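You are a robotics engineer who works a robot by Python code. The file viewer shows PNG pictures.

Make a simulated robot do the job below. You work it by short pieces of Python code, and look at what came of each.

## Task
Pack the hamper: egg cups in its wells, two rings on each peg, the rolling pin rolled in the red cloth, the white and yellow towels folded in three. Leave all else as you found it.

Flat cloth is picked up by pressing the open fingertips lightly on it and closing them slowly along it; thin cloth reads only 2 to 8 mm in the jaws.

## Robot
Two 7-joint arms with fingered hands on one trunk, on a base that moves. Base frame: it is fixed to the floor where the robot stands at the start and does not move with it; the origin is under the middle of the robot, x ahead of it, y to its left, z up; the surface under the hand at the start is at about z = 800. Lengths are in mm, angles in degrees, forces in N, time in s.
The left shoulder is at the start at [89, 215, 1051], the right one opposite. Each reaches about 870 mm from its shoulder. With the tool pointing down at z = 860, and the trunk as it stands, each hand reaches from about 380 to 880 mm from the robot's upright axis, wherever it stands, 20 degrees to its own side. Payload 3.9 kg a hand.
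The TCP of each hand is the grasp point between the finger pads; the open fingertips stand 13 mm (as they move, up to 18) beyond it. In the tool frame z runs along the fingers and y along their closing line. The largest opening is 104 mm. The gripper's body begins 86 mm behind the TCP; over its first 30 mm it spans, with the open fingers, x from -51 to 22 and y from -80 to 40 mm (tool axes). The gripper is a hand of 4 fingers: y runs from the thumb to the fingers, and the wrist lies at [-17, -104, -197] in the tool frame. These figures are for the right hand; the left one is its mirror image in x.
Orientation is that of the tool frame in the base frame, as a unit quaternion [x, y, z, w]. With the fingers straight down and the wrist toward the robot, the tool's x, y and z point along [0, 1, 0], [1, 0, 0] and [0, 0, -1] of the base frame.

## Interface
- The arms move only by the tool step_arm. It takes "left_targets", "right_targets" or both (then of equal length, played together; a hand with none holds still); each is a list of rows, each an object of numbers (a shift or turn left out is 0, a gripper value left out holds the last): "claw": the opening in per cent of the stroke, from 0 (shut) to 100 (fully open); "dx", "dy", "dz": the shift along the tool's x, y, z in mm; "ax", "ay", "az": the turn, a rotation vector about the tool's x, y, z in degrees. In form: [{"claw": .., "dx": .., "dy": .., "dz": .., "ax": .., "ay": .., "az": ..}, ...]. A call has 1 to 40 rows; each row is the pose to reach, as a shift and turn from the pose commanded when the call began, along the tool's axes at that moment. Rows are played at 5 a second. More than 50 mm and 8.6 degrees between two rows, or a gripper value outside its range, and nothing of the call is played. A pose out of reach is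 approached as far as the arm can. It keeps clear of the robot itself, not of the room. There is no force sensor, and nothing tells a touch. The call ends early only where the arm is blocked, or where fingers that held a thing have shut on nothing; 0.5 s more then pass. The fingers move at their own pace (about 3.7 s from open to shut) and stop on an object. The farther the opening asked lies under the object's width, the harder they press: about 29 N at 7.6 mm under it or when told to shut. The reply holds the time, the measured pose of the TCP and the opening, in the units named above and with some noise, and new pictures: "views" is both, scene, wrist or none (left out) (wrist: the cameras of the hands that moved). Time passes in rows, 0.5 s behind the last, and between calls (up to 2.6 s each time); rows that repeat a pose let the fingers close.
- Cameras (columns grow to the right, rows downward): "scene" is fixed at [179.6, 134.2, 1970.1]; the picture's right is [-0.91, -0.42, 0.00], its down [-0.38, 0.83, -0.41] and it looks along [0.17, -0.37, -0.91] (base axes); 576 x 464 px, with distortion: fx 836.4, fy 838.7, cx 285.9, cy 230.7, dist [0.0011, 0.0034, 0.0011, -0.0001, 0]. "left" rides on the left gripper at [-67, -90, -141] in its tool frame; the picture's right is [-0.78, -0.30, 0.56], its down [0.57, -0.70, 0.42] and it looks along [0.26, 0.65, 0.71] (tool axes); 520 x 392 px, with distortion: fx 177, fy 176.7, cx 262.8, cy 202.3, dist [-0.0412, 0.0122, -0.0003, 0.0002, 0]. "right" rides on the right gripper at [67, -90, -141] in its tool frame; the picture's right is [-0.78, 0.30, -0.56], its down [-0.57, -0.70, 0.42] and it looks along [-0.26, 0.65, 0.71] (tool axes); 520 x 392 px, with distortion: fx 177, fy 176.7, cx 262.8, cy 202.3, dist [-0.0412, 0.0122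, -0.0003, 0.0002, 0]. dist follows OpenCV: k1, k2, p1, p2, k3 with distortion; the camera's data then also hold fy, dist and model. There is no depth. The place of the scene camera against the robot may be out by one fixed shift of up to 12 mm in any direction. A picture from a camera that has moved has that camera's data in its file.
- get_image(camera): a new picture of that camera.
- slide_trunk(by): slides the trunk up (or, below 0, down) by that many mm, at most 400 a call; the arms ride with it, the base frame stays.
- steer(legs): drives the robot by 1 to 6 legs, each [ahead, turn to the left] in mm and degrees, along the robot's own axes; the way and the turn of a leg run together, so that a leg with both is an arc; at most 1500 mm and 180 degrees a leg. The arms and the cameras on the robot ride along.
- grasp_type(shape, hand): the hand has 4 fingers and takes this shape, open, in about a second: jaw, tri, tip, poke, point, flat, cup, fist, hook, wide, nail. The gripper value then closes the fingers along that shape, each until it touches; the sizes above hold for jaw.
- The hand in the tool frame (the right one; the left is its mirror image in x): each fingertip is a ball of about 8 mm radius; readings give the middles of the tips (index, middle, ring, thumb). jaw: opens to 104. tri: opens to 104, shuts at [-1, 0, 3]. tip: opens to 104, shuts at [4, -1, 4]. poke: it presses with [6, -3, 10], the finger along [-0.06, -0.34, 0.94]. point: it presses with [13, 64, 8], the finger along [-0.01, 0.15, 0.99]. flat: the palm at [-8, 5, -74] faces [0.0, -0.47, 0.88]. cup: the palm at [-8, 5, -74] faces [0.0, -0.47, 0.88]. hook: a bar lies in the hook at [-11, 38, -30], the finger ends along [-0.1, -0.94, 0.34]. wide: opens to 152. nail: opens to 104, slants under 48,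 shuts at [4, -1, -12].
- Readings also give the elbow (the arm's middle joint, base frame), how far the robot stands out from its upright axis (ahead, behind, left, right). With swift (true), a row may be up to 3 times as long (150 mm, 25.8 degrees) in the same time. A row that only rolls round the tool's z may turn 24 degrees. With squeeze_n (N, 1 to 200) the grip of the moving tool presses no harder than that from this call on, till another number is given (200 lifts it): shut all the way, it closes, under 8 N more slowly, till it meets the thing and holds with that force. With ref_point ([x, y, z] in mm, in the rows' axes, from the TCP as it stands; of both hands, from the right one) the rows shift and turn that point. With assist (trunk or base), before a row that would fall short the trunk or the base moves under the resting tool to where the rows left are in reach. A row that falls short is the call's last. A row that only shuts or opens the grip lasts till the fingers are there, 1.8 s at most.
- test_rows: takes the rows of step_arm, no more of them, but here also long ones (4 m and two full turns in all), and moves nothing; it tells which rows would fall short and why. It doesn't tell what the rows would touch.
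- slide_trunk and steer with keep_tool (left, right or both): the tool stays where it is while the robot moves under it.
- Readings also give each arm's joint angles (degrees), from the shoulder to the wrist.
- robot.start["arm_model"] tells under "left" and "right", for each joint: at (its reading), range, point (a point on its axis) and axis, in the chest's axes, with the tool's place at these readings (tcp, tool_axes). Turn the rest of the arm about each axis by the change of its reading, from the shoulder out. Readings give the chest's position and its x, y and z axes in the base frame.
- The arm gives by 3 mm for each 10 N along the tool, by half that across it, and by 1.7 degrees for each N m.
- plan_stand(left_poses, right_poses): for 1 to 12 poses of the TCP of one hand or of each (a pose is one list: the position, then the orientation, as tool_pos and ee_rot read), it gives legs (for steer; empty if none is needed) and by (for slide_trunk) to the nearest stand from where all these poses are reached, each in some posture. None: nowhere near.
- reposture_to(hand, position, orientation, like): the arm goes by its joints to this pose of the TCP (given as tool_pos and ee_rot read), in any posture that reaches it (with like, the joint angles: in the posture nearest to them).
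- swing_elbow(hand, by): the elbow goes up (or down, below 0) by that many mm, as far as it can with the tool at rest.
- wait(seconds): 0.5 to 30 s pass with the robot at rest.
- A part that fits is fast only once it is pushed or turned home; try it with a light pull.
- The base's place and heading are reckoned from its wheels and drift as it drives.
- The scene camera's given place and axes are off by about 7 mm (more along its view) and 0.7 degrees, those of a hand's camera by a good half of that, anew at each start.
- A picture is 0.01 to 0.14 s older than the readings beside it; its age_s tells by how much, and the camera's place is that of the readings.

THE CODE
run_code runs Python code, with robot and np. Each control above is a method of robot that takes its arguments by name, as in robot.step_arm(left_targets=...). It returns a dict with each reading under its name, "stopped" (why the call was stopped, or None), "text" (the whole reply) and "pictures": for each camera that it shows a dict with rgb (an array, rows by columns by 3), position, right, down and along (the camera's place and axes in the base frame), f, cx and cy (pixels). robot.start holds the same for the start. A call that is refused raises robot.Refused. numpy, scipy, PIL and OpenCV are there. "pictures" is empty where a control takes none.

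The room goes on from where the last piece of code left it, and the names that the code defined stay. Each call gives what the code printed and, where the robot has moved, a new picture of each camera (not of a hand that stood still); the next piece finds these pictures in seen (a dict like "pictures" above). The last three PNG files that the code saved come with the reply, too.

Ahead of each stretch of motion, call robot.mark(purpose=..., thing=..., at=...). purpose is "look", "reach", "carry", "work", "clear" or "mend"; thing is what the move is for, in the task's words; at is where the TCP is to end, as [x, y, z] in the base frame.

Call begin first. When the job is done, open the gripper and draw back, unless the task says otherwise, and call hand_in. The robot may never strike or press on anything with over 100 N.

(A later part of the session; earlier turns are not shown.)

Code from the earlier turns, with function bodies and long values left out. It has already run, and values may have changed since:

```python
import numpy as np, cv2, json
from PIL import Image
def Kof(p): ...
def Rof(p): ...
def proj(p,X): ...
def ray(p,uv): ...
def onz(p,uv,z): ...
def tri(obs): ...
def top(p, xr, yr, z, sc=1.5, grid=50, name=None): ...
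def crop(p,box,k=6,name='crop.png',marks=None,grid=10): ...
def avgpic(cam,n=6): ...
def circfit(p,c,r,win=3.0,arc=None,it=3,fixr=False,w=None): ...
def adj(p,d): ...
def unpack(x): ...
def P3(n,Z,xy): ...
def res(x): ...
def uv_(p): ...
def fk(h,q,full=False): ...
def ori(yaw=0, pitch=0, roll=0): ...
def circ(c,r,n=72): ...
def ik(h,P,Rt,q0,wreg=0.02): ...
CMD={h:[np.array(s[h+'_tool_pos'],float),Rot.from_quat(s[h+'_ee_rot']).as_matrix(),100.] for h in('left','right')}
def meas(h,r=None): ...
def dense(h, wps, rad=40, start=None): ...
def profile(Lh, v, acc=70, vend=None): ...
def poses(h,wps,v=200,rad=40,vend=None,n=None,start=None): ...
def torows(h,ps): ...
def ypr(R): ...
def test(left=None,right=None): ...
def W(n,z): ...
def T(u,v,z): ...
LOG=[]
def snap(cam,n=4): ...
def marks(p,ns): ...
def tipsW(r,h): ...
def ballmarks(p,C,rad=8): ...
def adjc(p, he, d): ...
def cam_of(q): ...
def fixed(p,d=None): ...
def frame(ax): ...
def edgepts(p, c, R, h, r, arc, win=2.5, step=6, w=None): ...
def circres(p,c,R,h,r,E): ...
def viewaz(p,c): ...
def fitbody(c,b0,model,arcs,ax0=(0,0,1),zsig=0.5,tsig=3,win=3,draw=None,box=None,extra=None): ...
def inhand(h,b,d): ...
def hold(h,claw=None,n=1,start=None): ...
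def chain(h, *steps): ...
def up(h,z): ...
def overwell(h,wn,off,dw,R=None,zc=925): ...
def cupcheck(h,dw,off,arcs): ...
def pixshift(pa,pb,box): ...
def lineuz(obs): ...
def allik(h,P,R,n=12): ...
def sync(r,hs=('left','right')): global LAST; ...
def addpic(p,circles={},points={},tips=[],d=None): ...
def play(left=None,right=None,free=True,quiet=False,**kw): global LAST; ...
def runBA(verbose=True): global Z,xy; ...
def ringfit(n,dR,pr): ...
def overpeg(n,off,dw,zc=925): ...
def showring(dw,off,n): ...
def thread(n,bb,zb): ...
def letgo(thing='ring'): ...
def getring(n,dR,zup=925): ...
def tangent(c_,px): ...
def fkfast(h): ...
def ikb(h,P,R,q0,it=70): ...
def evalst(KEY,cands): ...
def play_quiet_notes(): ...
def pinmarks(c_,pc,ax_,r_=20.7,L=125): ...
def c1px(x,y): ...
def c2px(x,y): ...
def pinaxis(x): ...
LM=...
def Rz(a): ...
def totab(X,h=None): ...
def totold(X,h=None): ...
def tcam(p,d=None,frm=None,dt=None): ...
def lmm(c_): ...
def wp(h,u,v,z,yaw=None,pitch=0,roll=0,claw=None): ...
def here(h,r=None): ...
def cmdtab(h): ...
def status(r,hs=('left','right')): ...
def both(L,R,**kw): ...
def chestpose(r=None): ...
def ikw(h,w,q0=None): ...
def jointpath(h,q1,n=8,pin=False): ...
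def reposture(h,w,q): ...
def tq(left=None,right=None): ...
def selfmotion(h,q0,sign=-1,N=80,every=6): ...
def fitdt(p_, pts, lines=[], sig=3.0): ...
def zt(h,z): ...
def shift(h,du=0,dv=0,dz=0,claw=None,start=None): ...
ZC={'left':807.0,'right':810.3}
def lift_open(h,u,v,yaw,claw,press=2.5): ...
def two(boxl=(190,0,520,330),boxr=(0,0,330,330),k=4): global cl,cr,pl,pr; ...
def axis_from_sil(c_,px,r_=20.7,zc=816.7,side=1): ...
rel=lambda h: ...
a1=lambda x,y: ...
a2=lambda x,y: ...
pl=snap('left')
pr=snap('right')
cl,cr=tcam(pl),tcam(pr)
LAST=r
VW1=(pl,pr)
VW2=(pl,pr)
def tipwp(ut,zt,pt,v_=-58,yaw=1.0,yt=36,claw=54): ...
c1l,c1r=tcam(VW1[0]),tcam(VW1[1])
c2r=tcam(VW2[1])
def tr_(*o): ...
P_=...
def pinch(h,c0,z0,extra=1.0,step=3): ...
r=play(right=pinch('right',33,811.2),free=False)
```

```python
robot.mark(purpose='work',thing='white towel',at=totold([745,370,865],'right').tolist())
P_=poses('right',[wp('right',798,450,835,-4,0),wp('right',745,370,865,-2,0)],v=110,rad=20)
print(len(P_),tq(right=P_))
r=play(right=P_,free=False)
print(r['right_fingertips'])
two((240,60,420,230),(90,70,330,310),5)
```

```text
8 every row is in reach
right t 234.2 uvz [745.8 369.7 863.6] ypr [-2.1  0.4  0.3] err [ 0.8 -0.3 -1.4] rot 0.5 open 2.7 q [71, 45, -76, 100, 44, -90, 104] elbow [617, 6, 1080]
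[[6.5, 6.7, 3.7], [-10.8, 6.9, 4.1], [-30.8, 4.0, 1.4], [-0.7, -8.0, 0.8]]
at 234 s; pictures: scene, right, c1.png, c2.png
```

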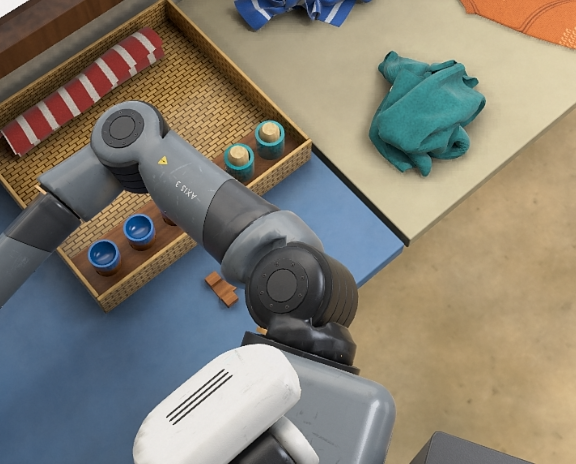

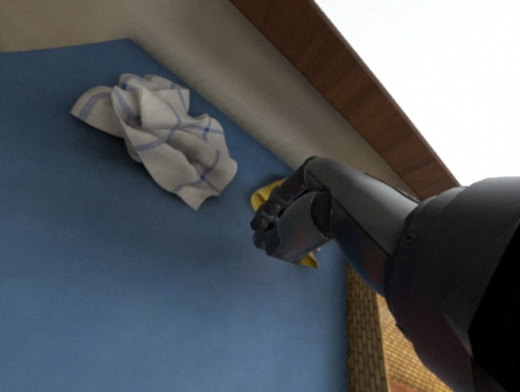

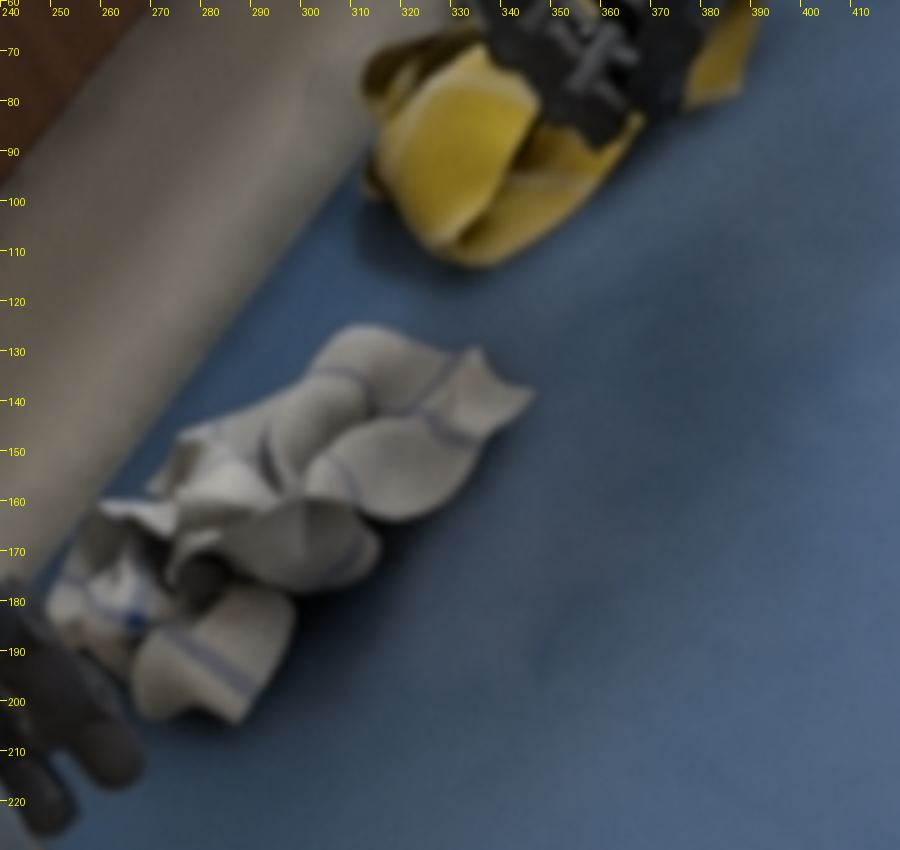

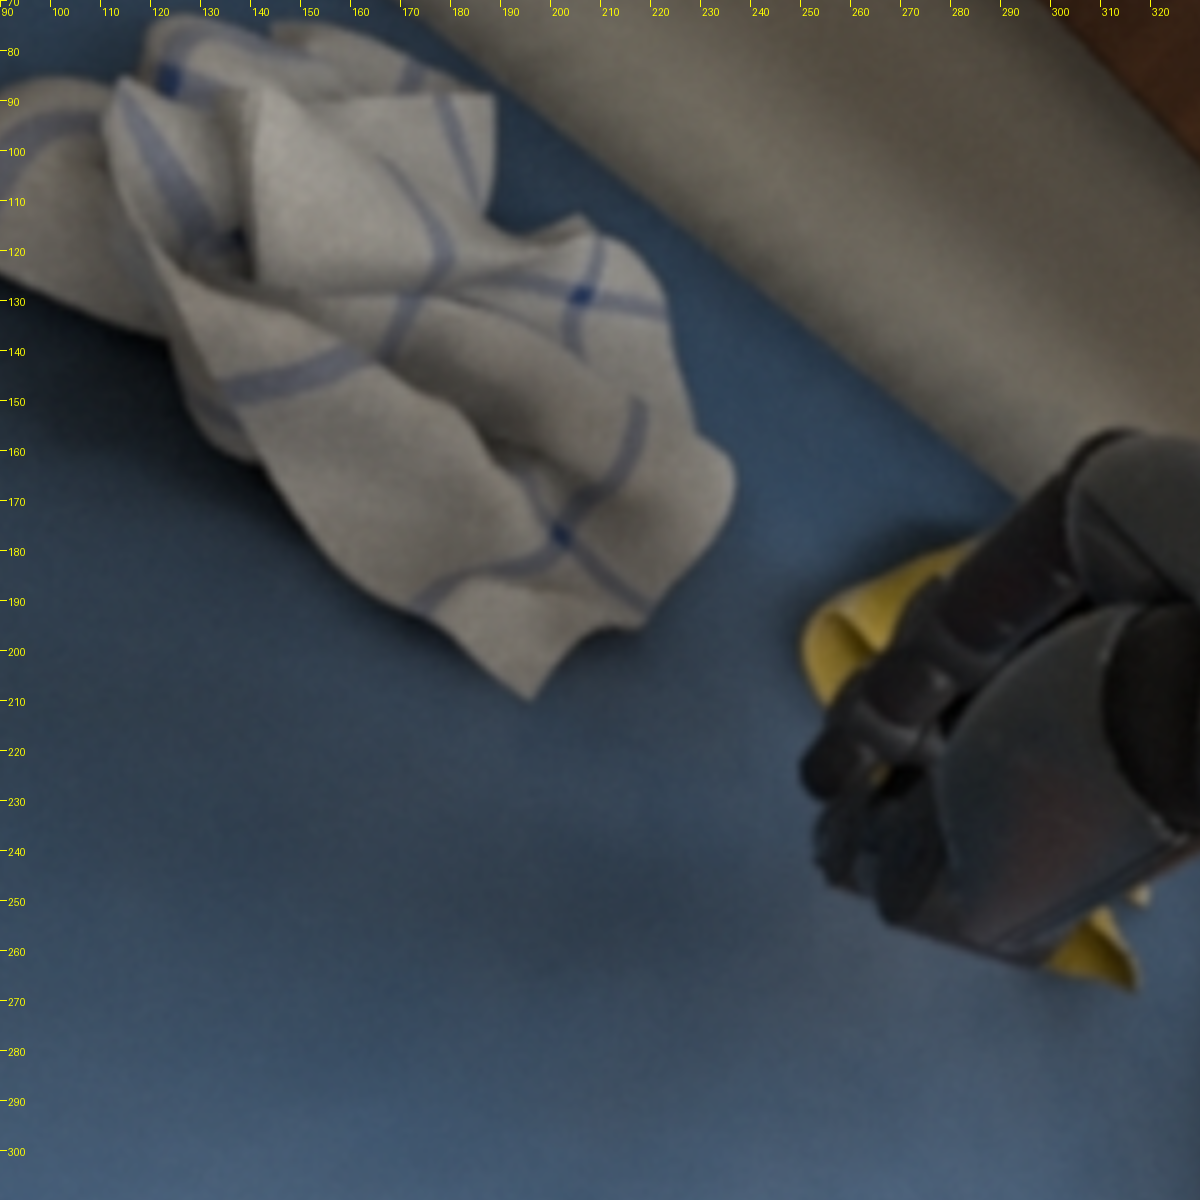

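```python
VW4=(pl,pr)
tr_((cr,(195.7,209.8)),(cl,(346.8,138.5)))
tr_((cr,(202.2,177)),(cl,(324,142.5)))
tr_((cr,(174,191.5)),(cl,(336.5,148)))
tr_((cr,(219.5,192.5)),(cl,(332,131)))
tr_((cr,(217.5,196)),(cl,(335.5,129.3)))
tr_((cr,(217,152)),(cl,(307,134)))
tr_((cr,(237,166)),(cl,(312,125)))
tr_((cr,(206,129)),(cl,(283,147)))
crop(pr,(150,105,250,220),10,'c2.png',grid=5)
crop(pl,(265,115,355,185),12,'c1.png',grid=5)
```

```text
[765.3 434.4 794.4] [1.1 1.1]
[807.1 451.1 798.6] [4.4 4.4]
[764.1 466.1 805.2] [2.3 2.3]
[806.  420.7 796.9] [1.5 1.5]
[795.7 420.9 801.9] [1.4 1.4]
[836.8 453.9 823.4] [5.3 5.3]
[852.1 420.5 812.5] [3.2 3.2]
[879.9 489.1 814.7] [0.1 0.1]
at 234 s; pictures: c2.png, c1.png
```

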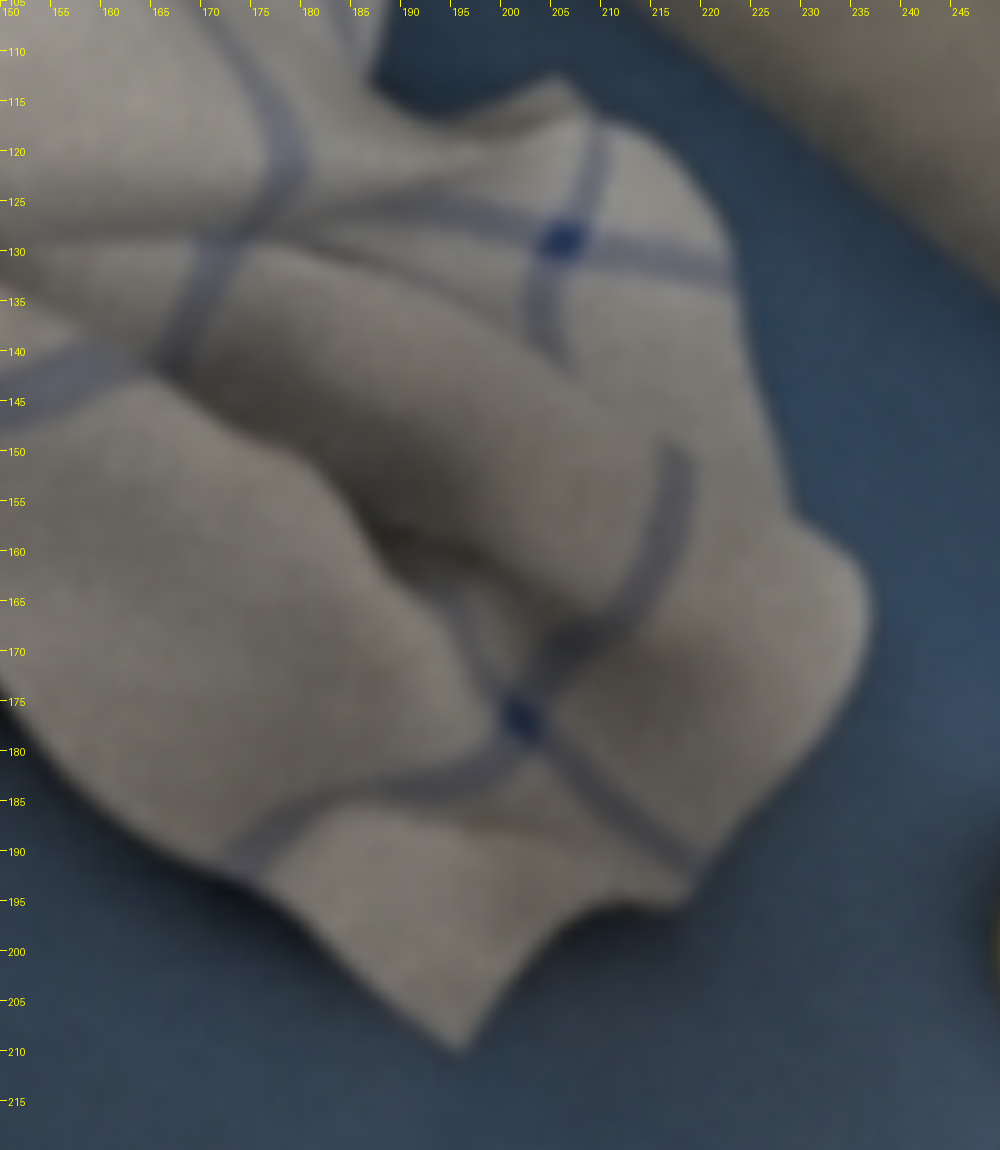

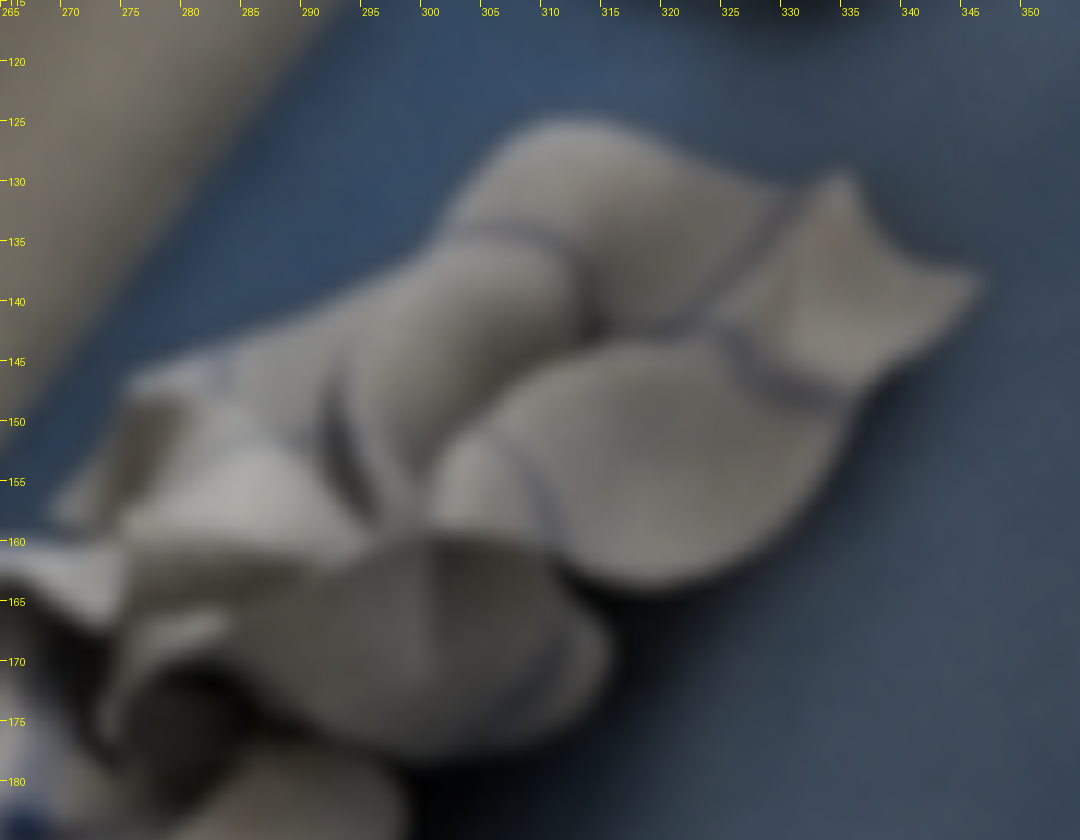

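```python
seen_t=set()
for p_ in LOG:
    rd=p_['read']
    if rd is None or rd.get('time_s') in seen_t: continue
    seen_t.add(rd['time_s'])
    if 135<rd['time_s']<166:
        for h in('left','right'):
            print(rd['time_s'],h,totab(np.array(rd[h+'_tool_pos']),h).round(1),rd[h+'_opening'],rd[h+'_fingertips'])
print([ (i,p_['cam'],p_['read']['time_s']) for i,p_ in enumerate(LOG) if 135<p_['read']['time_s']<166])
```

```text
135.9 left [449.4 515.4 809.4] 27.7 [[-8.5, 20.7, 3.0], [10.6, 20.7, 4.0], [31.7, 22.3, -0.6], [0.0, -22.1, 3.0]]
135.9 right [440.8 318.1 810.4] 27.7 [[8.6, 21.5, 3.7], [-10.8, 21.5, 4.4], [-30.8, 22.3, 0.1], [-0.4, -22.3, 2.8]]
140.2 left [449.5 515.4 806.7] 0.0 [[-7.2, 6.2, 3.1], [10.8, 6.2, 2.3], [30.7, 1.3, 1.5], [1.5, 0.2, 0.7]]
140.2 right [439.9 318.4 810.4] 0.0 [[7.0, 3.0, 3.3], [-10.9, 2.3, 4.2], [-29.6, -0.4, 0.3], [-1.1, -2.9, 3.7]]
142.8 left [475.2 515.7 806.6] 45.6 [[-10.0, 31.2, 4.4], [11.2, 31.2, 4.0], [31.6, 30.8, 0.3], [1.0, -32.0, 2.3]]
142.8 right [463.8 318.1 810.3] 46.4 [[8.3, 29.9, 4.1], [-11.3, 30.9, 3.3], [-32.0, 31.1, 0.2], [-0.2, -32.0, 2.7]]
145.3 left [475.2 515.5 805.9] 18.3 [[-8.6, 13.8, 2.7], [11.2, 16.8, 2.4], [29.7, 12.3, -0.4], [-0.3, -12.1, 0.8]]
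145.3 right [463.9 318.  809.1] 20.3 [[8.1, 13.9, 2.2], [-10.4, 17.2, 3.0], [-31.3, 13.9, 0.9], [0.6, -9.9, 0.3]]
148.6 left [475.4 514.8 806.5] 2.0 [[-8.6, 9.1, 3.7], [10.8, 6.6, 3.2], [30.9, 5.1, 0.0], [0.2, -2.9, 0.3]]
148.6 right [464.1 318.5 810.1] 4.3 [[7.8, 9.3, 3.6], [-11.2, 9.2, 1.7], [-30.2, 5.3, 1.2], [-0.3, -2.1, 0.2]]
151.3 left [524.9 515.3 862.3] 0.8 [[-8.6, 9.1, 3.7], [10.8, 6.6, 3.2], [30.2, 3.7, 0.1], [0.7, -2.6, 1.2]]
151.3 right [519.7 318.2 863.8] 3.1 [[7.8, 9.3, 3.6], [-11.3, 8.6, 3.1], [-29.5, 4.3, 2.1], [-0.3, -2.1, 0.2]]
157.8 left [613.7 515.9 844.5] 0.8 [[-8.6, 9.1, 3.7], [10.8, 6.6, 3.2], [30.2, 3.7, 0.1], [0.7, -2.6, 1.2]]
157.8 right [613.7 318.4 846. ] 3.1 [[7.8, 9.3, 3.6], [-11.3, 8.6, 3.1], [-29.5, 4.3, 2.1], [-0.3, -2.1, 0.2]]
162.4 left [559.1 469.5 905.7] 74.1 [[-11.4, 43.5, 3.8], [10.4, 43.8, 4.5], [33.5, 43.2, 1.4], [0.4, -44.5, 3.4]]
162.4 right [640.5 225.2 929.8] 64.0 [[10.1, 38.6, 4.6], [-10.1, 40.9, 4.1], [-33.6, 39.9, 1.0], [0.2, -41.7, 3.4]]
163.3 left [559.3 469.6 905.8] 95.9 [[-15.9, 90.4, -18.6], [10.7, 99.5, -13.1], [38.5, 91.1, -17.9], [-48.0, 52.0, -44.1]]
163.3 right [640.5 225.3 929.9] 64.0 [[10.1, 38.6, 4.6], [-10.1, 40.9, 4.1], [-33.6, 39.9, 1.0], [0.2, -41.7, 3.4]]
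165.5 left [520.5 408.2 780. ] 0.0 [[-17.1, 95.9, -23.3], [11.3, 106.1, -18.9], [38.6, 97.0, -24.5], [-41.3, 55.9, -47.0]]
165.5 right [640.6 225.2 929.9] 64.0 [[10.1, 38.6, 4.6], [-10.1, 40.9, 4.1], [-33.6, 39.9, 1.0], [0.2, -41.7, 3.4]]
[(49, 'left', 135.9), (50, 'right', 135.9), (51, 'left', 140.2), (52, 'right', 140.2), (53, 'left', 142.8), (54, 'right', 142.8), (55, 'left', 145.3), (56, 'right', 145.3), (57, 'left', 148.6), (58, 'right', 148.6), (59, 'left', 151.3), (60, 'right', 151.3), (61, 'left', 157.8), (62, 'right', 157.8), (63, 'left', 162.4), (64, 'right', 162.4), (65, 'right', 163.3), (66, 'left', 163.3), (67, 'left', 165.5), (68, 'right', 165.5)]
at 234 s; pictures: none, as the robot has not moved
```

```python
ims=[crop(LOG[i],(170,150,320,300),4,None) for i in (54,56,58,60)]
I_=Image.new('RGB',(1200,1200))
for k_,im_ in enumerate(ims): I_.paste(im_,((k_%2)*600,(k_//2)*600))
I_.save('c1.png')
```

```text
at 234 s; pictures: c1.png
```

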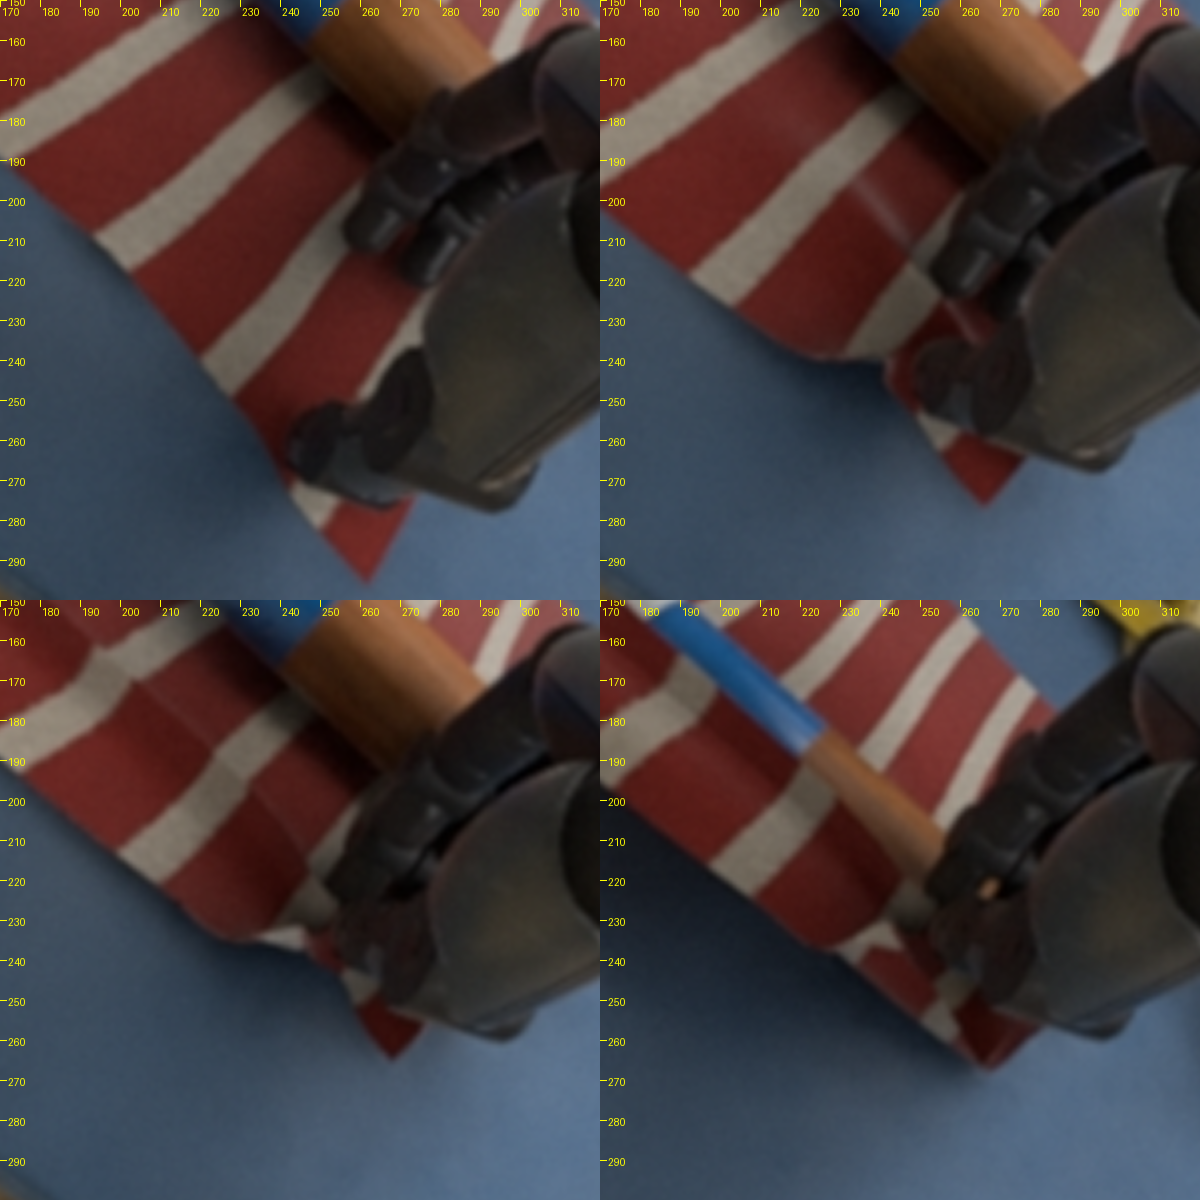

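```python
robot.mark(purpose='mend',thing='white towel',at=totold([811,455,811],'right').tolist())
P_=chain('right',('go',[wp('right',780,420,866,-5,0,claw=40),wp('right',810,455,850,-8,0,claw=44),wp('right',811,455,817,-8,0,claw=44)],dict(v=110,rad=15)),('go',[wp('right',811,455,811.2,-8,0)],dict(n=2)))
print(len(P_),tq(right=P_))
r=play(right=P_,free=False)
print(r['right_fingertips'])
two((250,90,380,220),(170,130,320,290),7)
```

```text
11 every row is in reach
right t 237.0 uvz [812.  455.6 814.2] ypr [-7.9  0.3  0.1] err [1.  0.6 3. ] rot 0.3 open 45.6 q [76, 19, -80, 55, 46, -78, 97] elbow [576, 131, 1061]
[[10.3, 30.3, 3.5], [-11.1, 30.3, 4.4], [-31.9, 30.2, 0.5], [-0.6, -30.5, 2.4]]
at 237 s; pictures: scene, right, c1.png, c2.png
```

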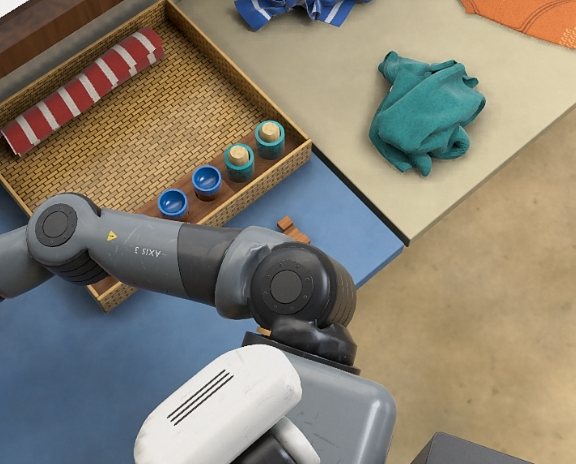

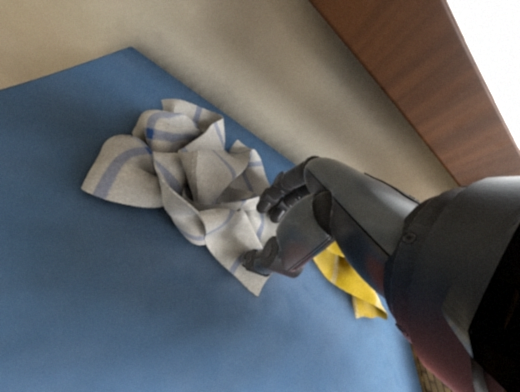

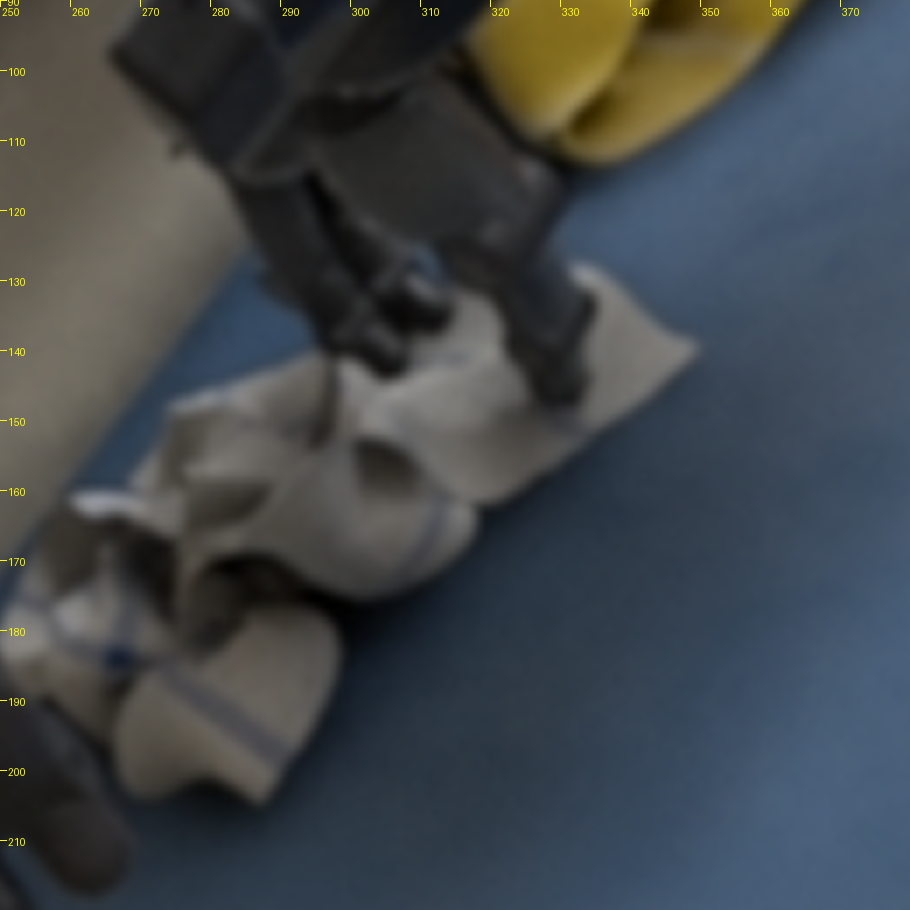

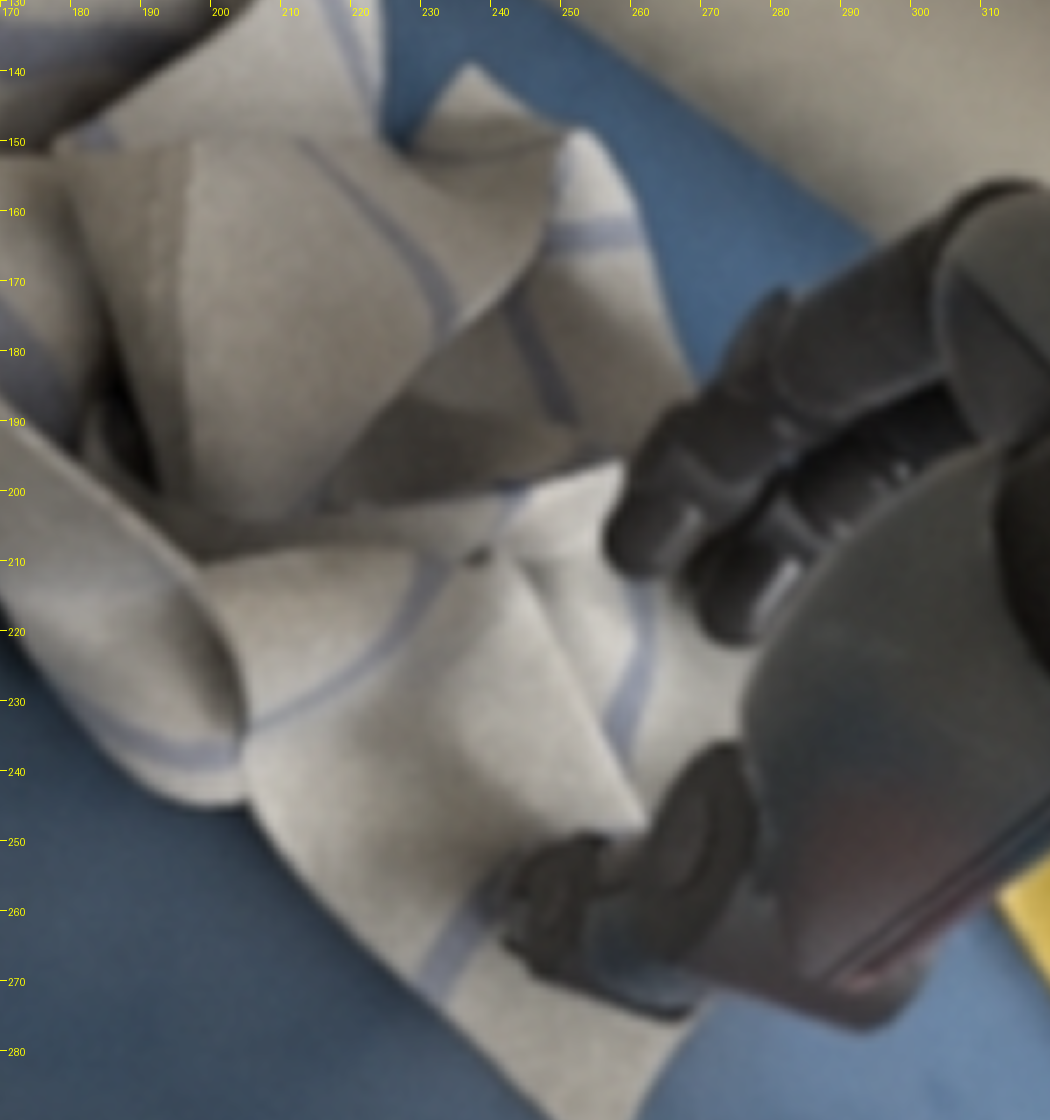

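```python
def gripq(h,r=None):
    ft=np.array((r or LAST)[h+'_fingertips']);print(h,'tips',ft.tolist(),'thumb gaps',np.linalg.norm(ft[:2]-ft[3],axis=1).round(1))
r=play(right=pinch('right',44,811.2),free=False)
gripq('right')
two((250,90,380,220),(170,130,320,290),7)
```

```text
right t 241.5 uvz [811.7 455.8 813.7] ypr [-8.   0.4  0.2] err [0.7 0.8 3.5] rot 0.4 open 7.4 q [76, 19, -80, 55, 46, -78, 98] elbow [576, 132, 1060]
right tips [[8.2, 11.7, 2.7], [-10.8, 11.9, 3.3], [-29.8, 6.7, -0.2], [0.9, -2.8, -0.1]] thumb gaps [16.5 19.1]
at 242 s; pictures: scene, right, c1.png, c2.png
```

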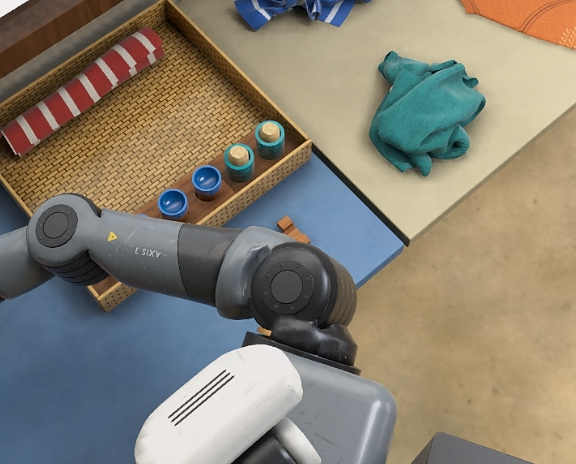

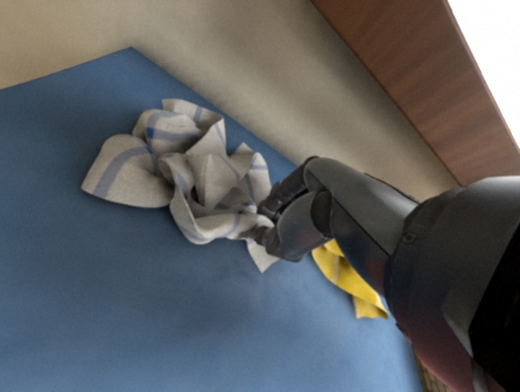

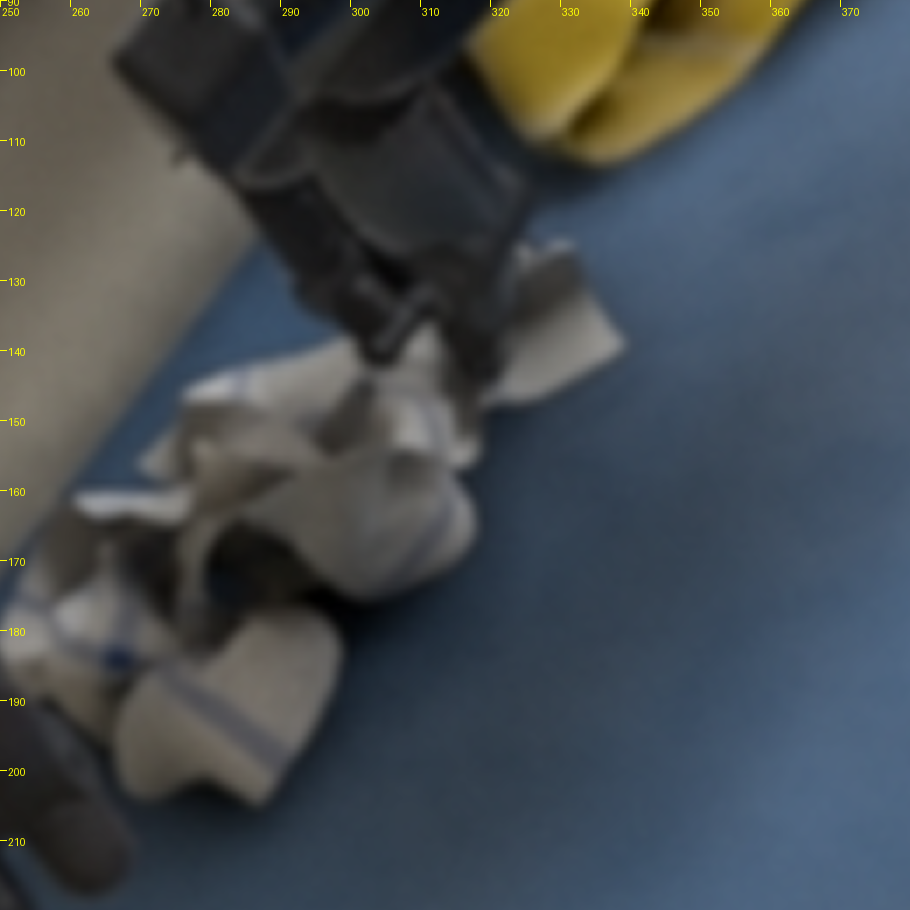

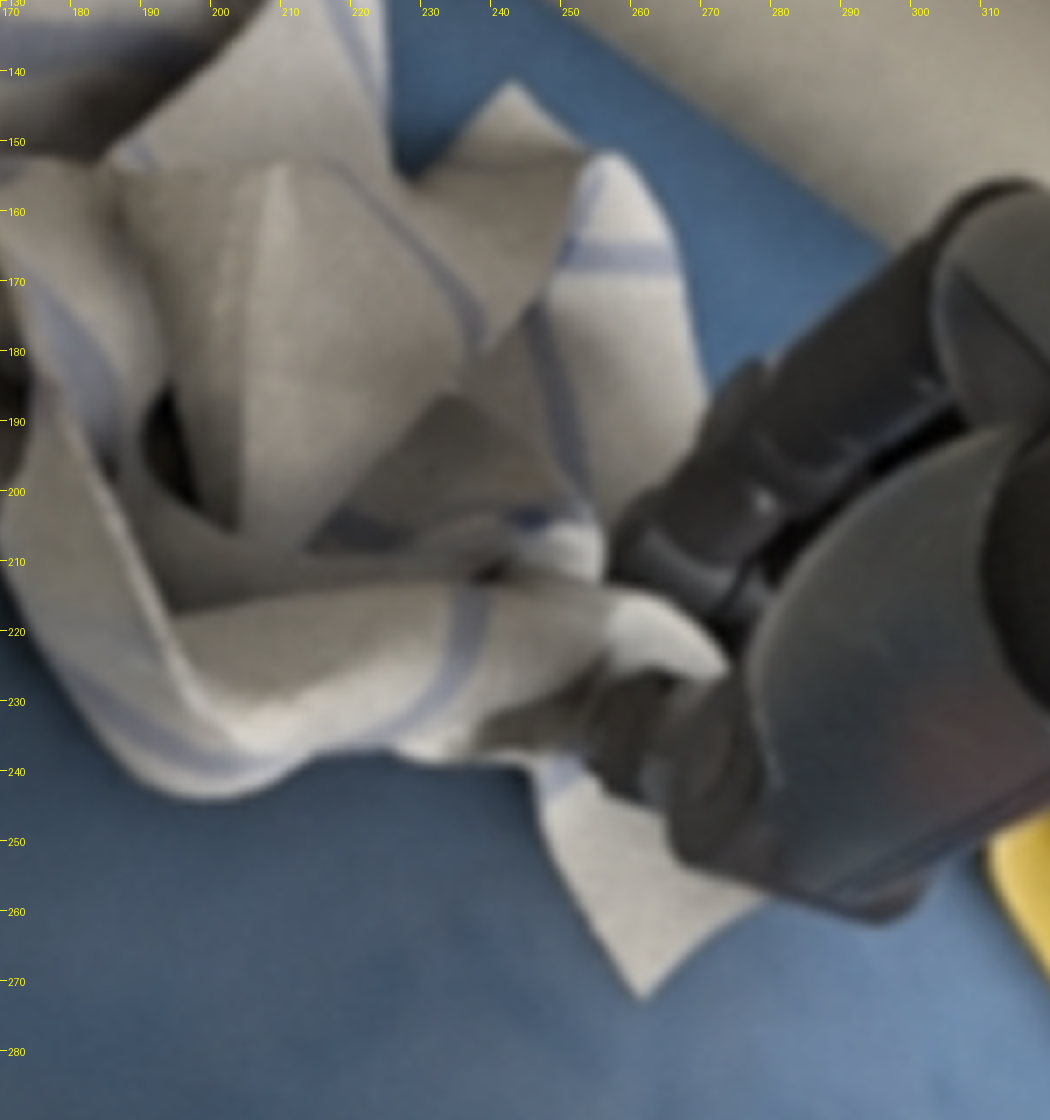

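```python
robot.mark(purpose='work',thing='white towel',at=totold([755,375,870],'right').tolist())
P_=poses('right',[wp('right',808,450,840,-8,0),wp('right',755,375,870,-4,0)],v=100,rad=20)
print(len(P_),tq(right=P_))
r=play(right=P_,free=False)
gripq('right')
two((240,60,420,230),(50,60,330,310),4)
```

```text
9 every row is in reach
right t 243.8 uvz [755.6 375.1 868.8] ypr [-3.9 -0.1  0.1] err [ 0.6  0.1 -1.2] rot 0.2 open 6.2 q [71, 44, -74, 96, 45, -90, 103] elbow [617, 16, 1080]
right tips [[7.7, 11.1, 4.1], [-11.6, 11.5, 3.5], [-29.5, 6.8, -0.6], [-0.5, -2.2, -1.0]] thumb gaps [16.4 18.2]
at 244 s; pictures: scene, right, c1.png, c2.png
```

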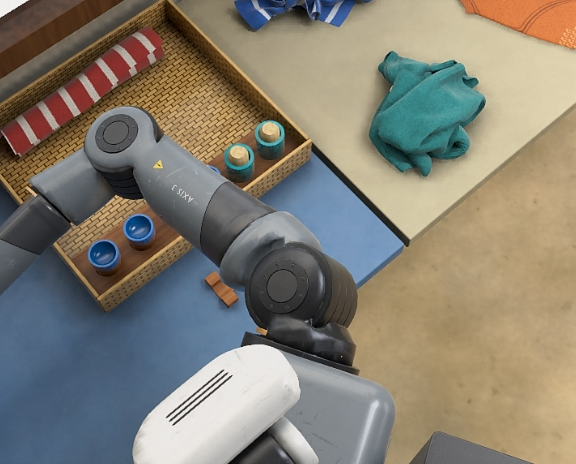

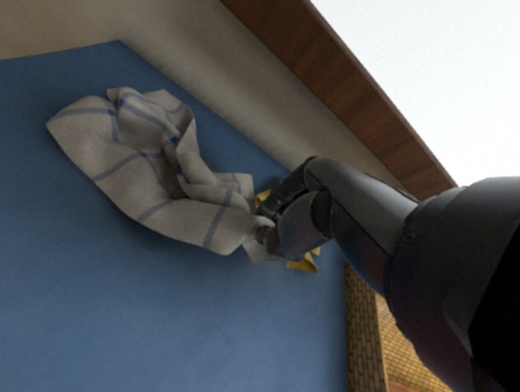

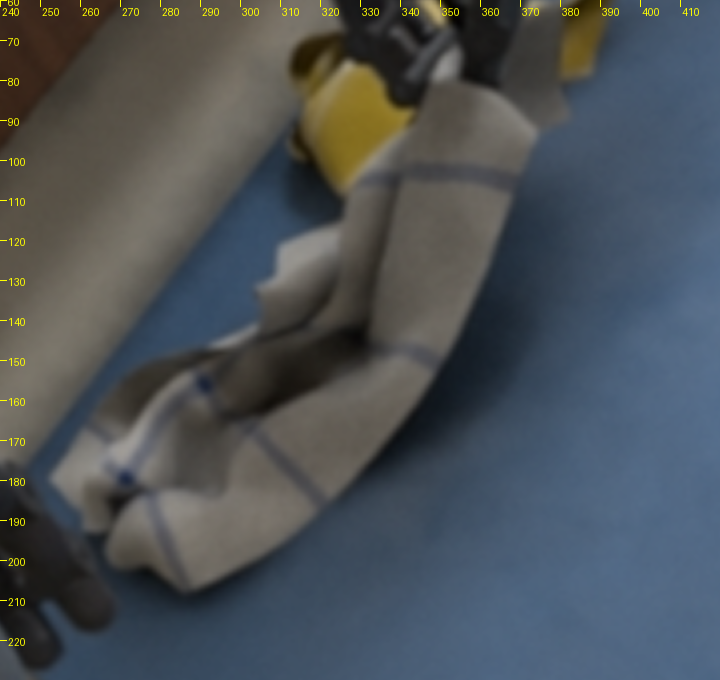

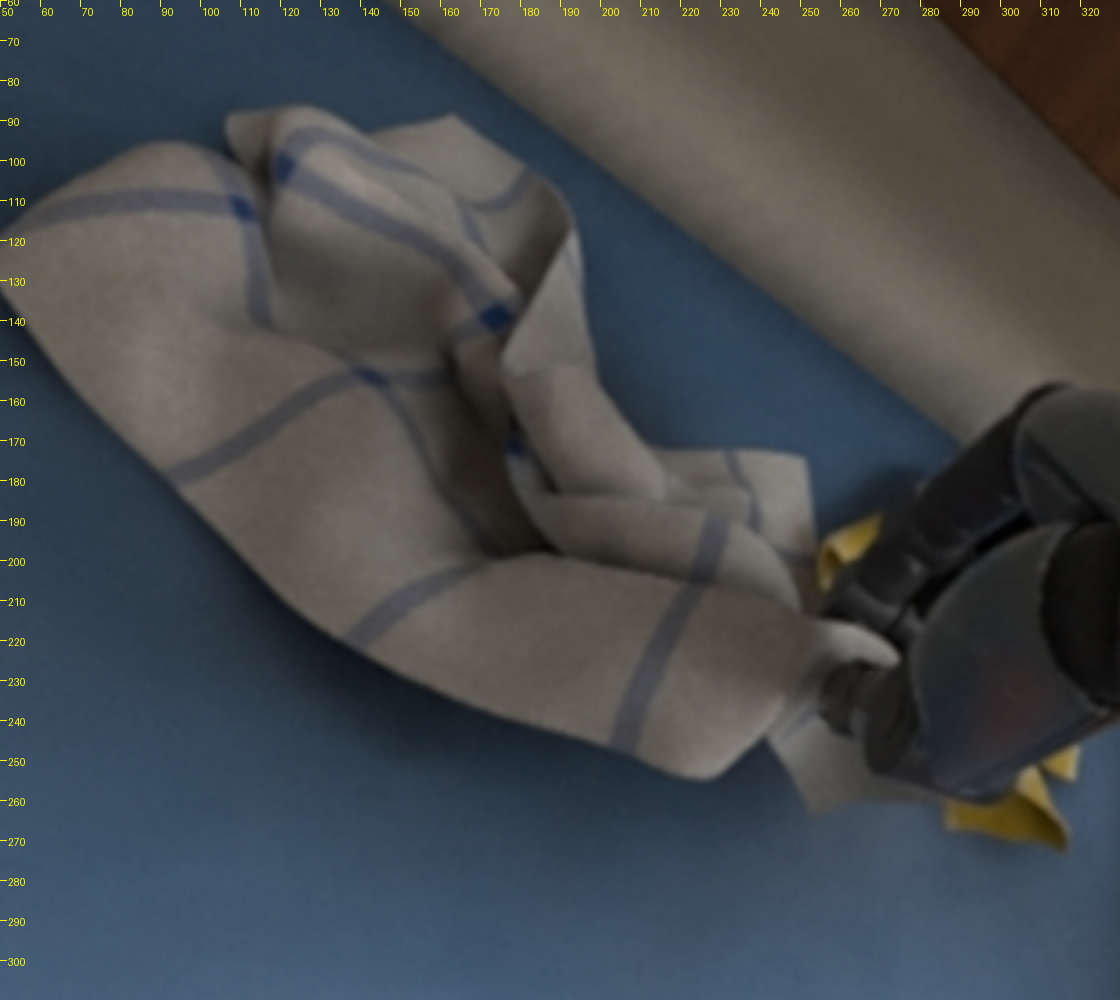

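```python
VW5=(pl,pr)
crop(pr,(35,75,145,190),10,'c2.png',grid=5)
crop(pl,(245,145,335,220),12,'c1.png',grid=5)
tr_((cr,(47,124)),(cl,(286,208)))
tr_((cr,(110.5,111.5)),(cl,(277,184.5)))
tr_((cr,(92,179.5)),(cl,(321,186)))
tr_((cr,(137,222)),(cl,(349,150.5)))
tr_((cr,(205.5,248)),(cl,(369,106)))
tr_((cr,(253,263)),(cl,(382,89)))
tr_((cr,(121.5,102)),(cl,(271,179.5)))
tr_((cr,(174,139)),(cl,(291,156)))
tr_((cr,(142.5,154)),(cl,(302,166)))
```

```text
[776.  603.  803.5] [0.7 0.7]
[819.  574.9 818. ] [2.3 2.3]
[748.  540.8 798.5] [2.1 2.1]
[725.5 479.4 819.9] [0.4 0.4]
[724.5 414.8 844.1] [0.5 0.5]
[740.3 352.8 824.1] [0.6 0.6]
[833.  572.9 825.8] [2.4 2.4]
[836.9 509.1 818.4] [2.5 2.5]
[796.6 522.2 814.1] [1.2 1.2]
at 244 s; pictures: c2.png, c1.png
```

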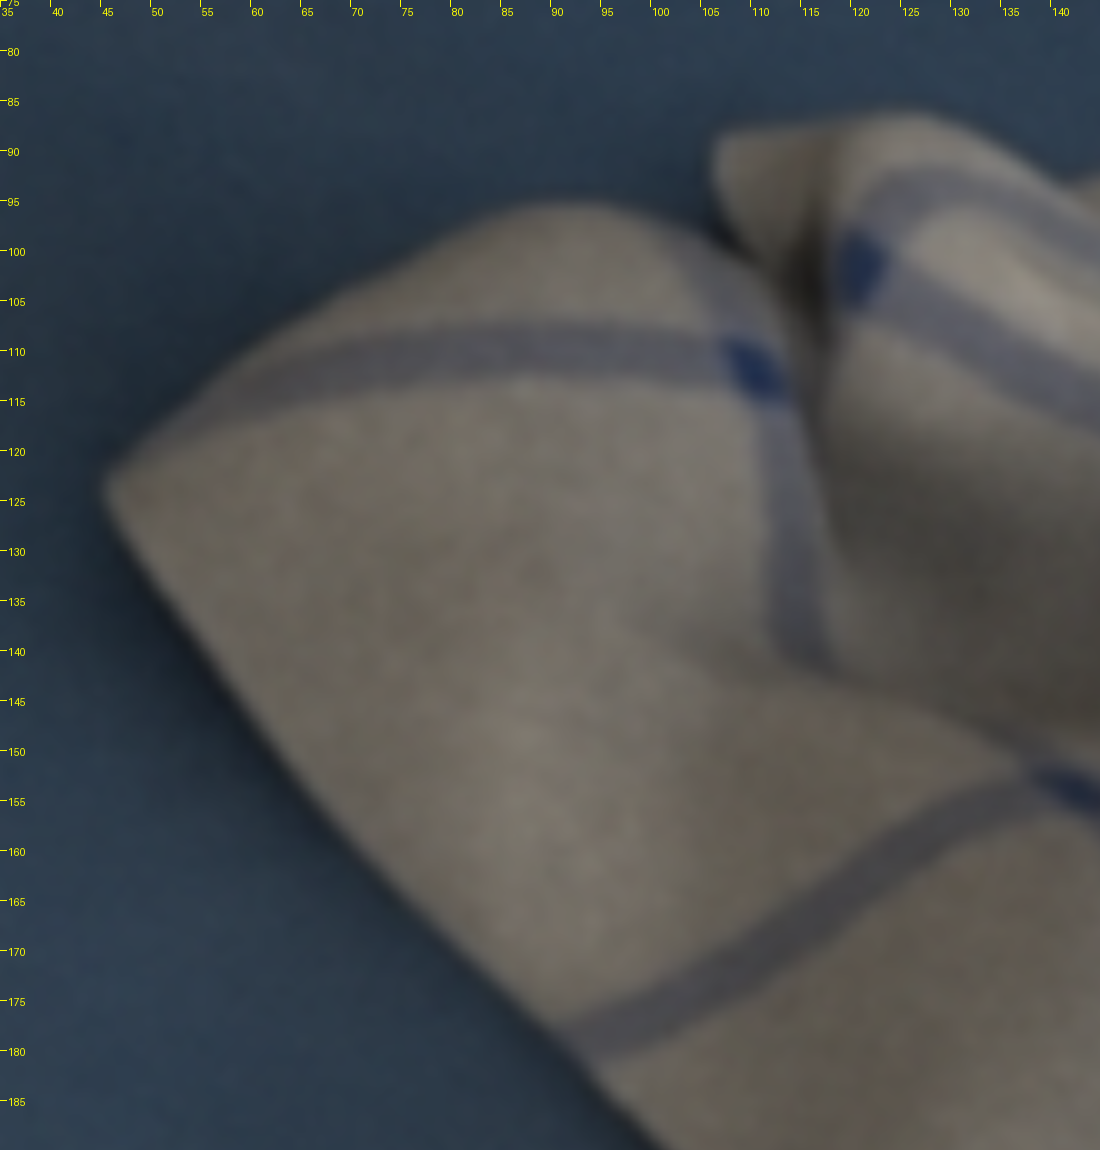

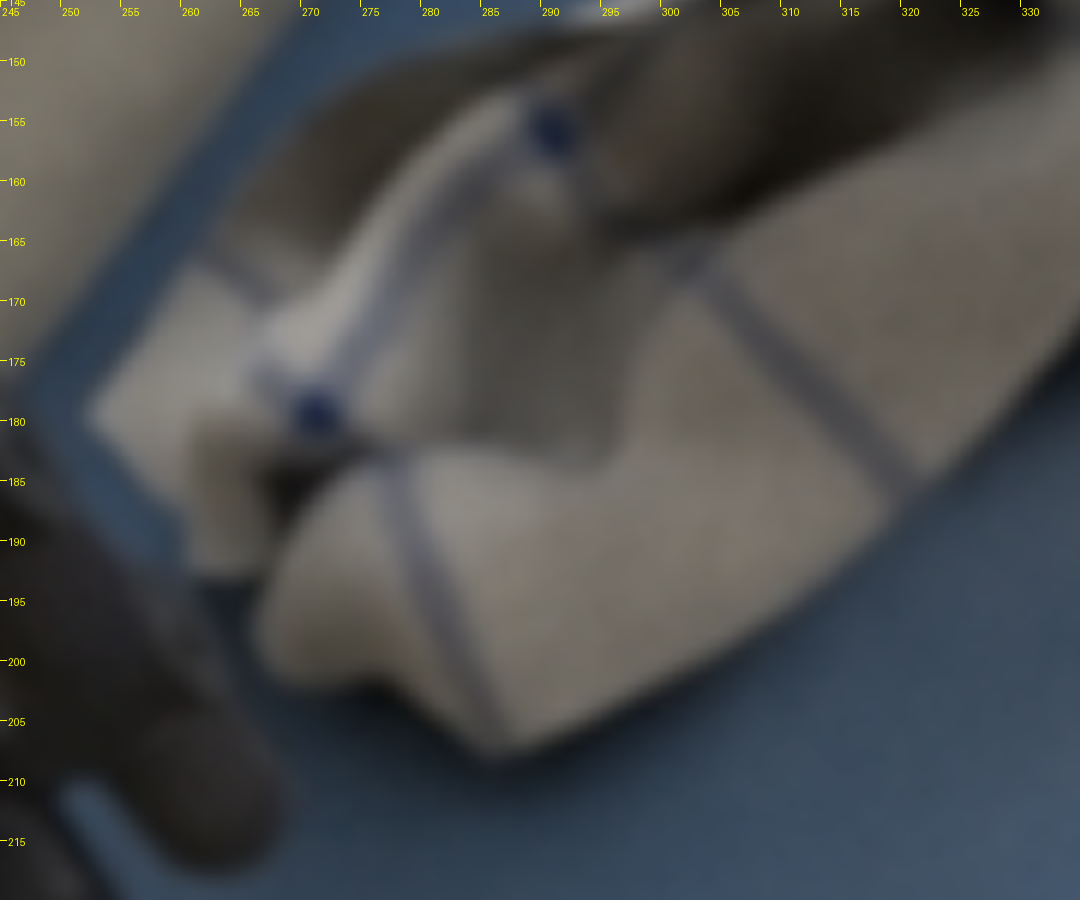

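```python
robot.mark(purpose='work',thing='white towel',at=totold([690,290,862],'right').tolist())
P_=poses('right',[wp('right',690,290,862,-4,0)],v=90)
print(len(P_),tq(right=P_))
r=play(right=P_,free=False)
gripq('right')
two((250,40,450,240),(20,20,330,310),4)
```

```text
8 every row is in reach
right t 246.0 uvz [690.2 289.9 860.2] ypr [-4.  -0.2  0.1] err [ 0.2 -0.1 -1.8] rot 0.2 open 6.2 q [64, 59, -74, 123, 42, -95, 112] elbow [611, -70, 1083]
right tips [[7.7, 11.1, 4.1], [-11.6, 11.5, 3.5], [-29.5, 6.8, -0.6], [-0.5, -2.2, -1.0]] thumb gaps [16.4 18.2]
at 246 s; pictures: scene, right, c1.png, c2.png
```

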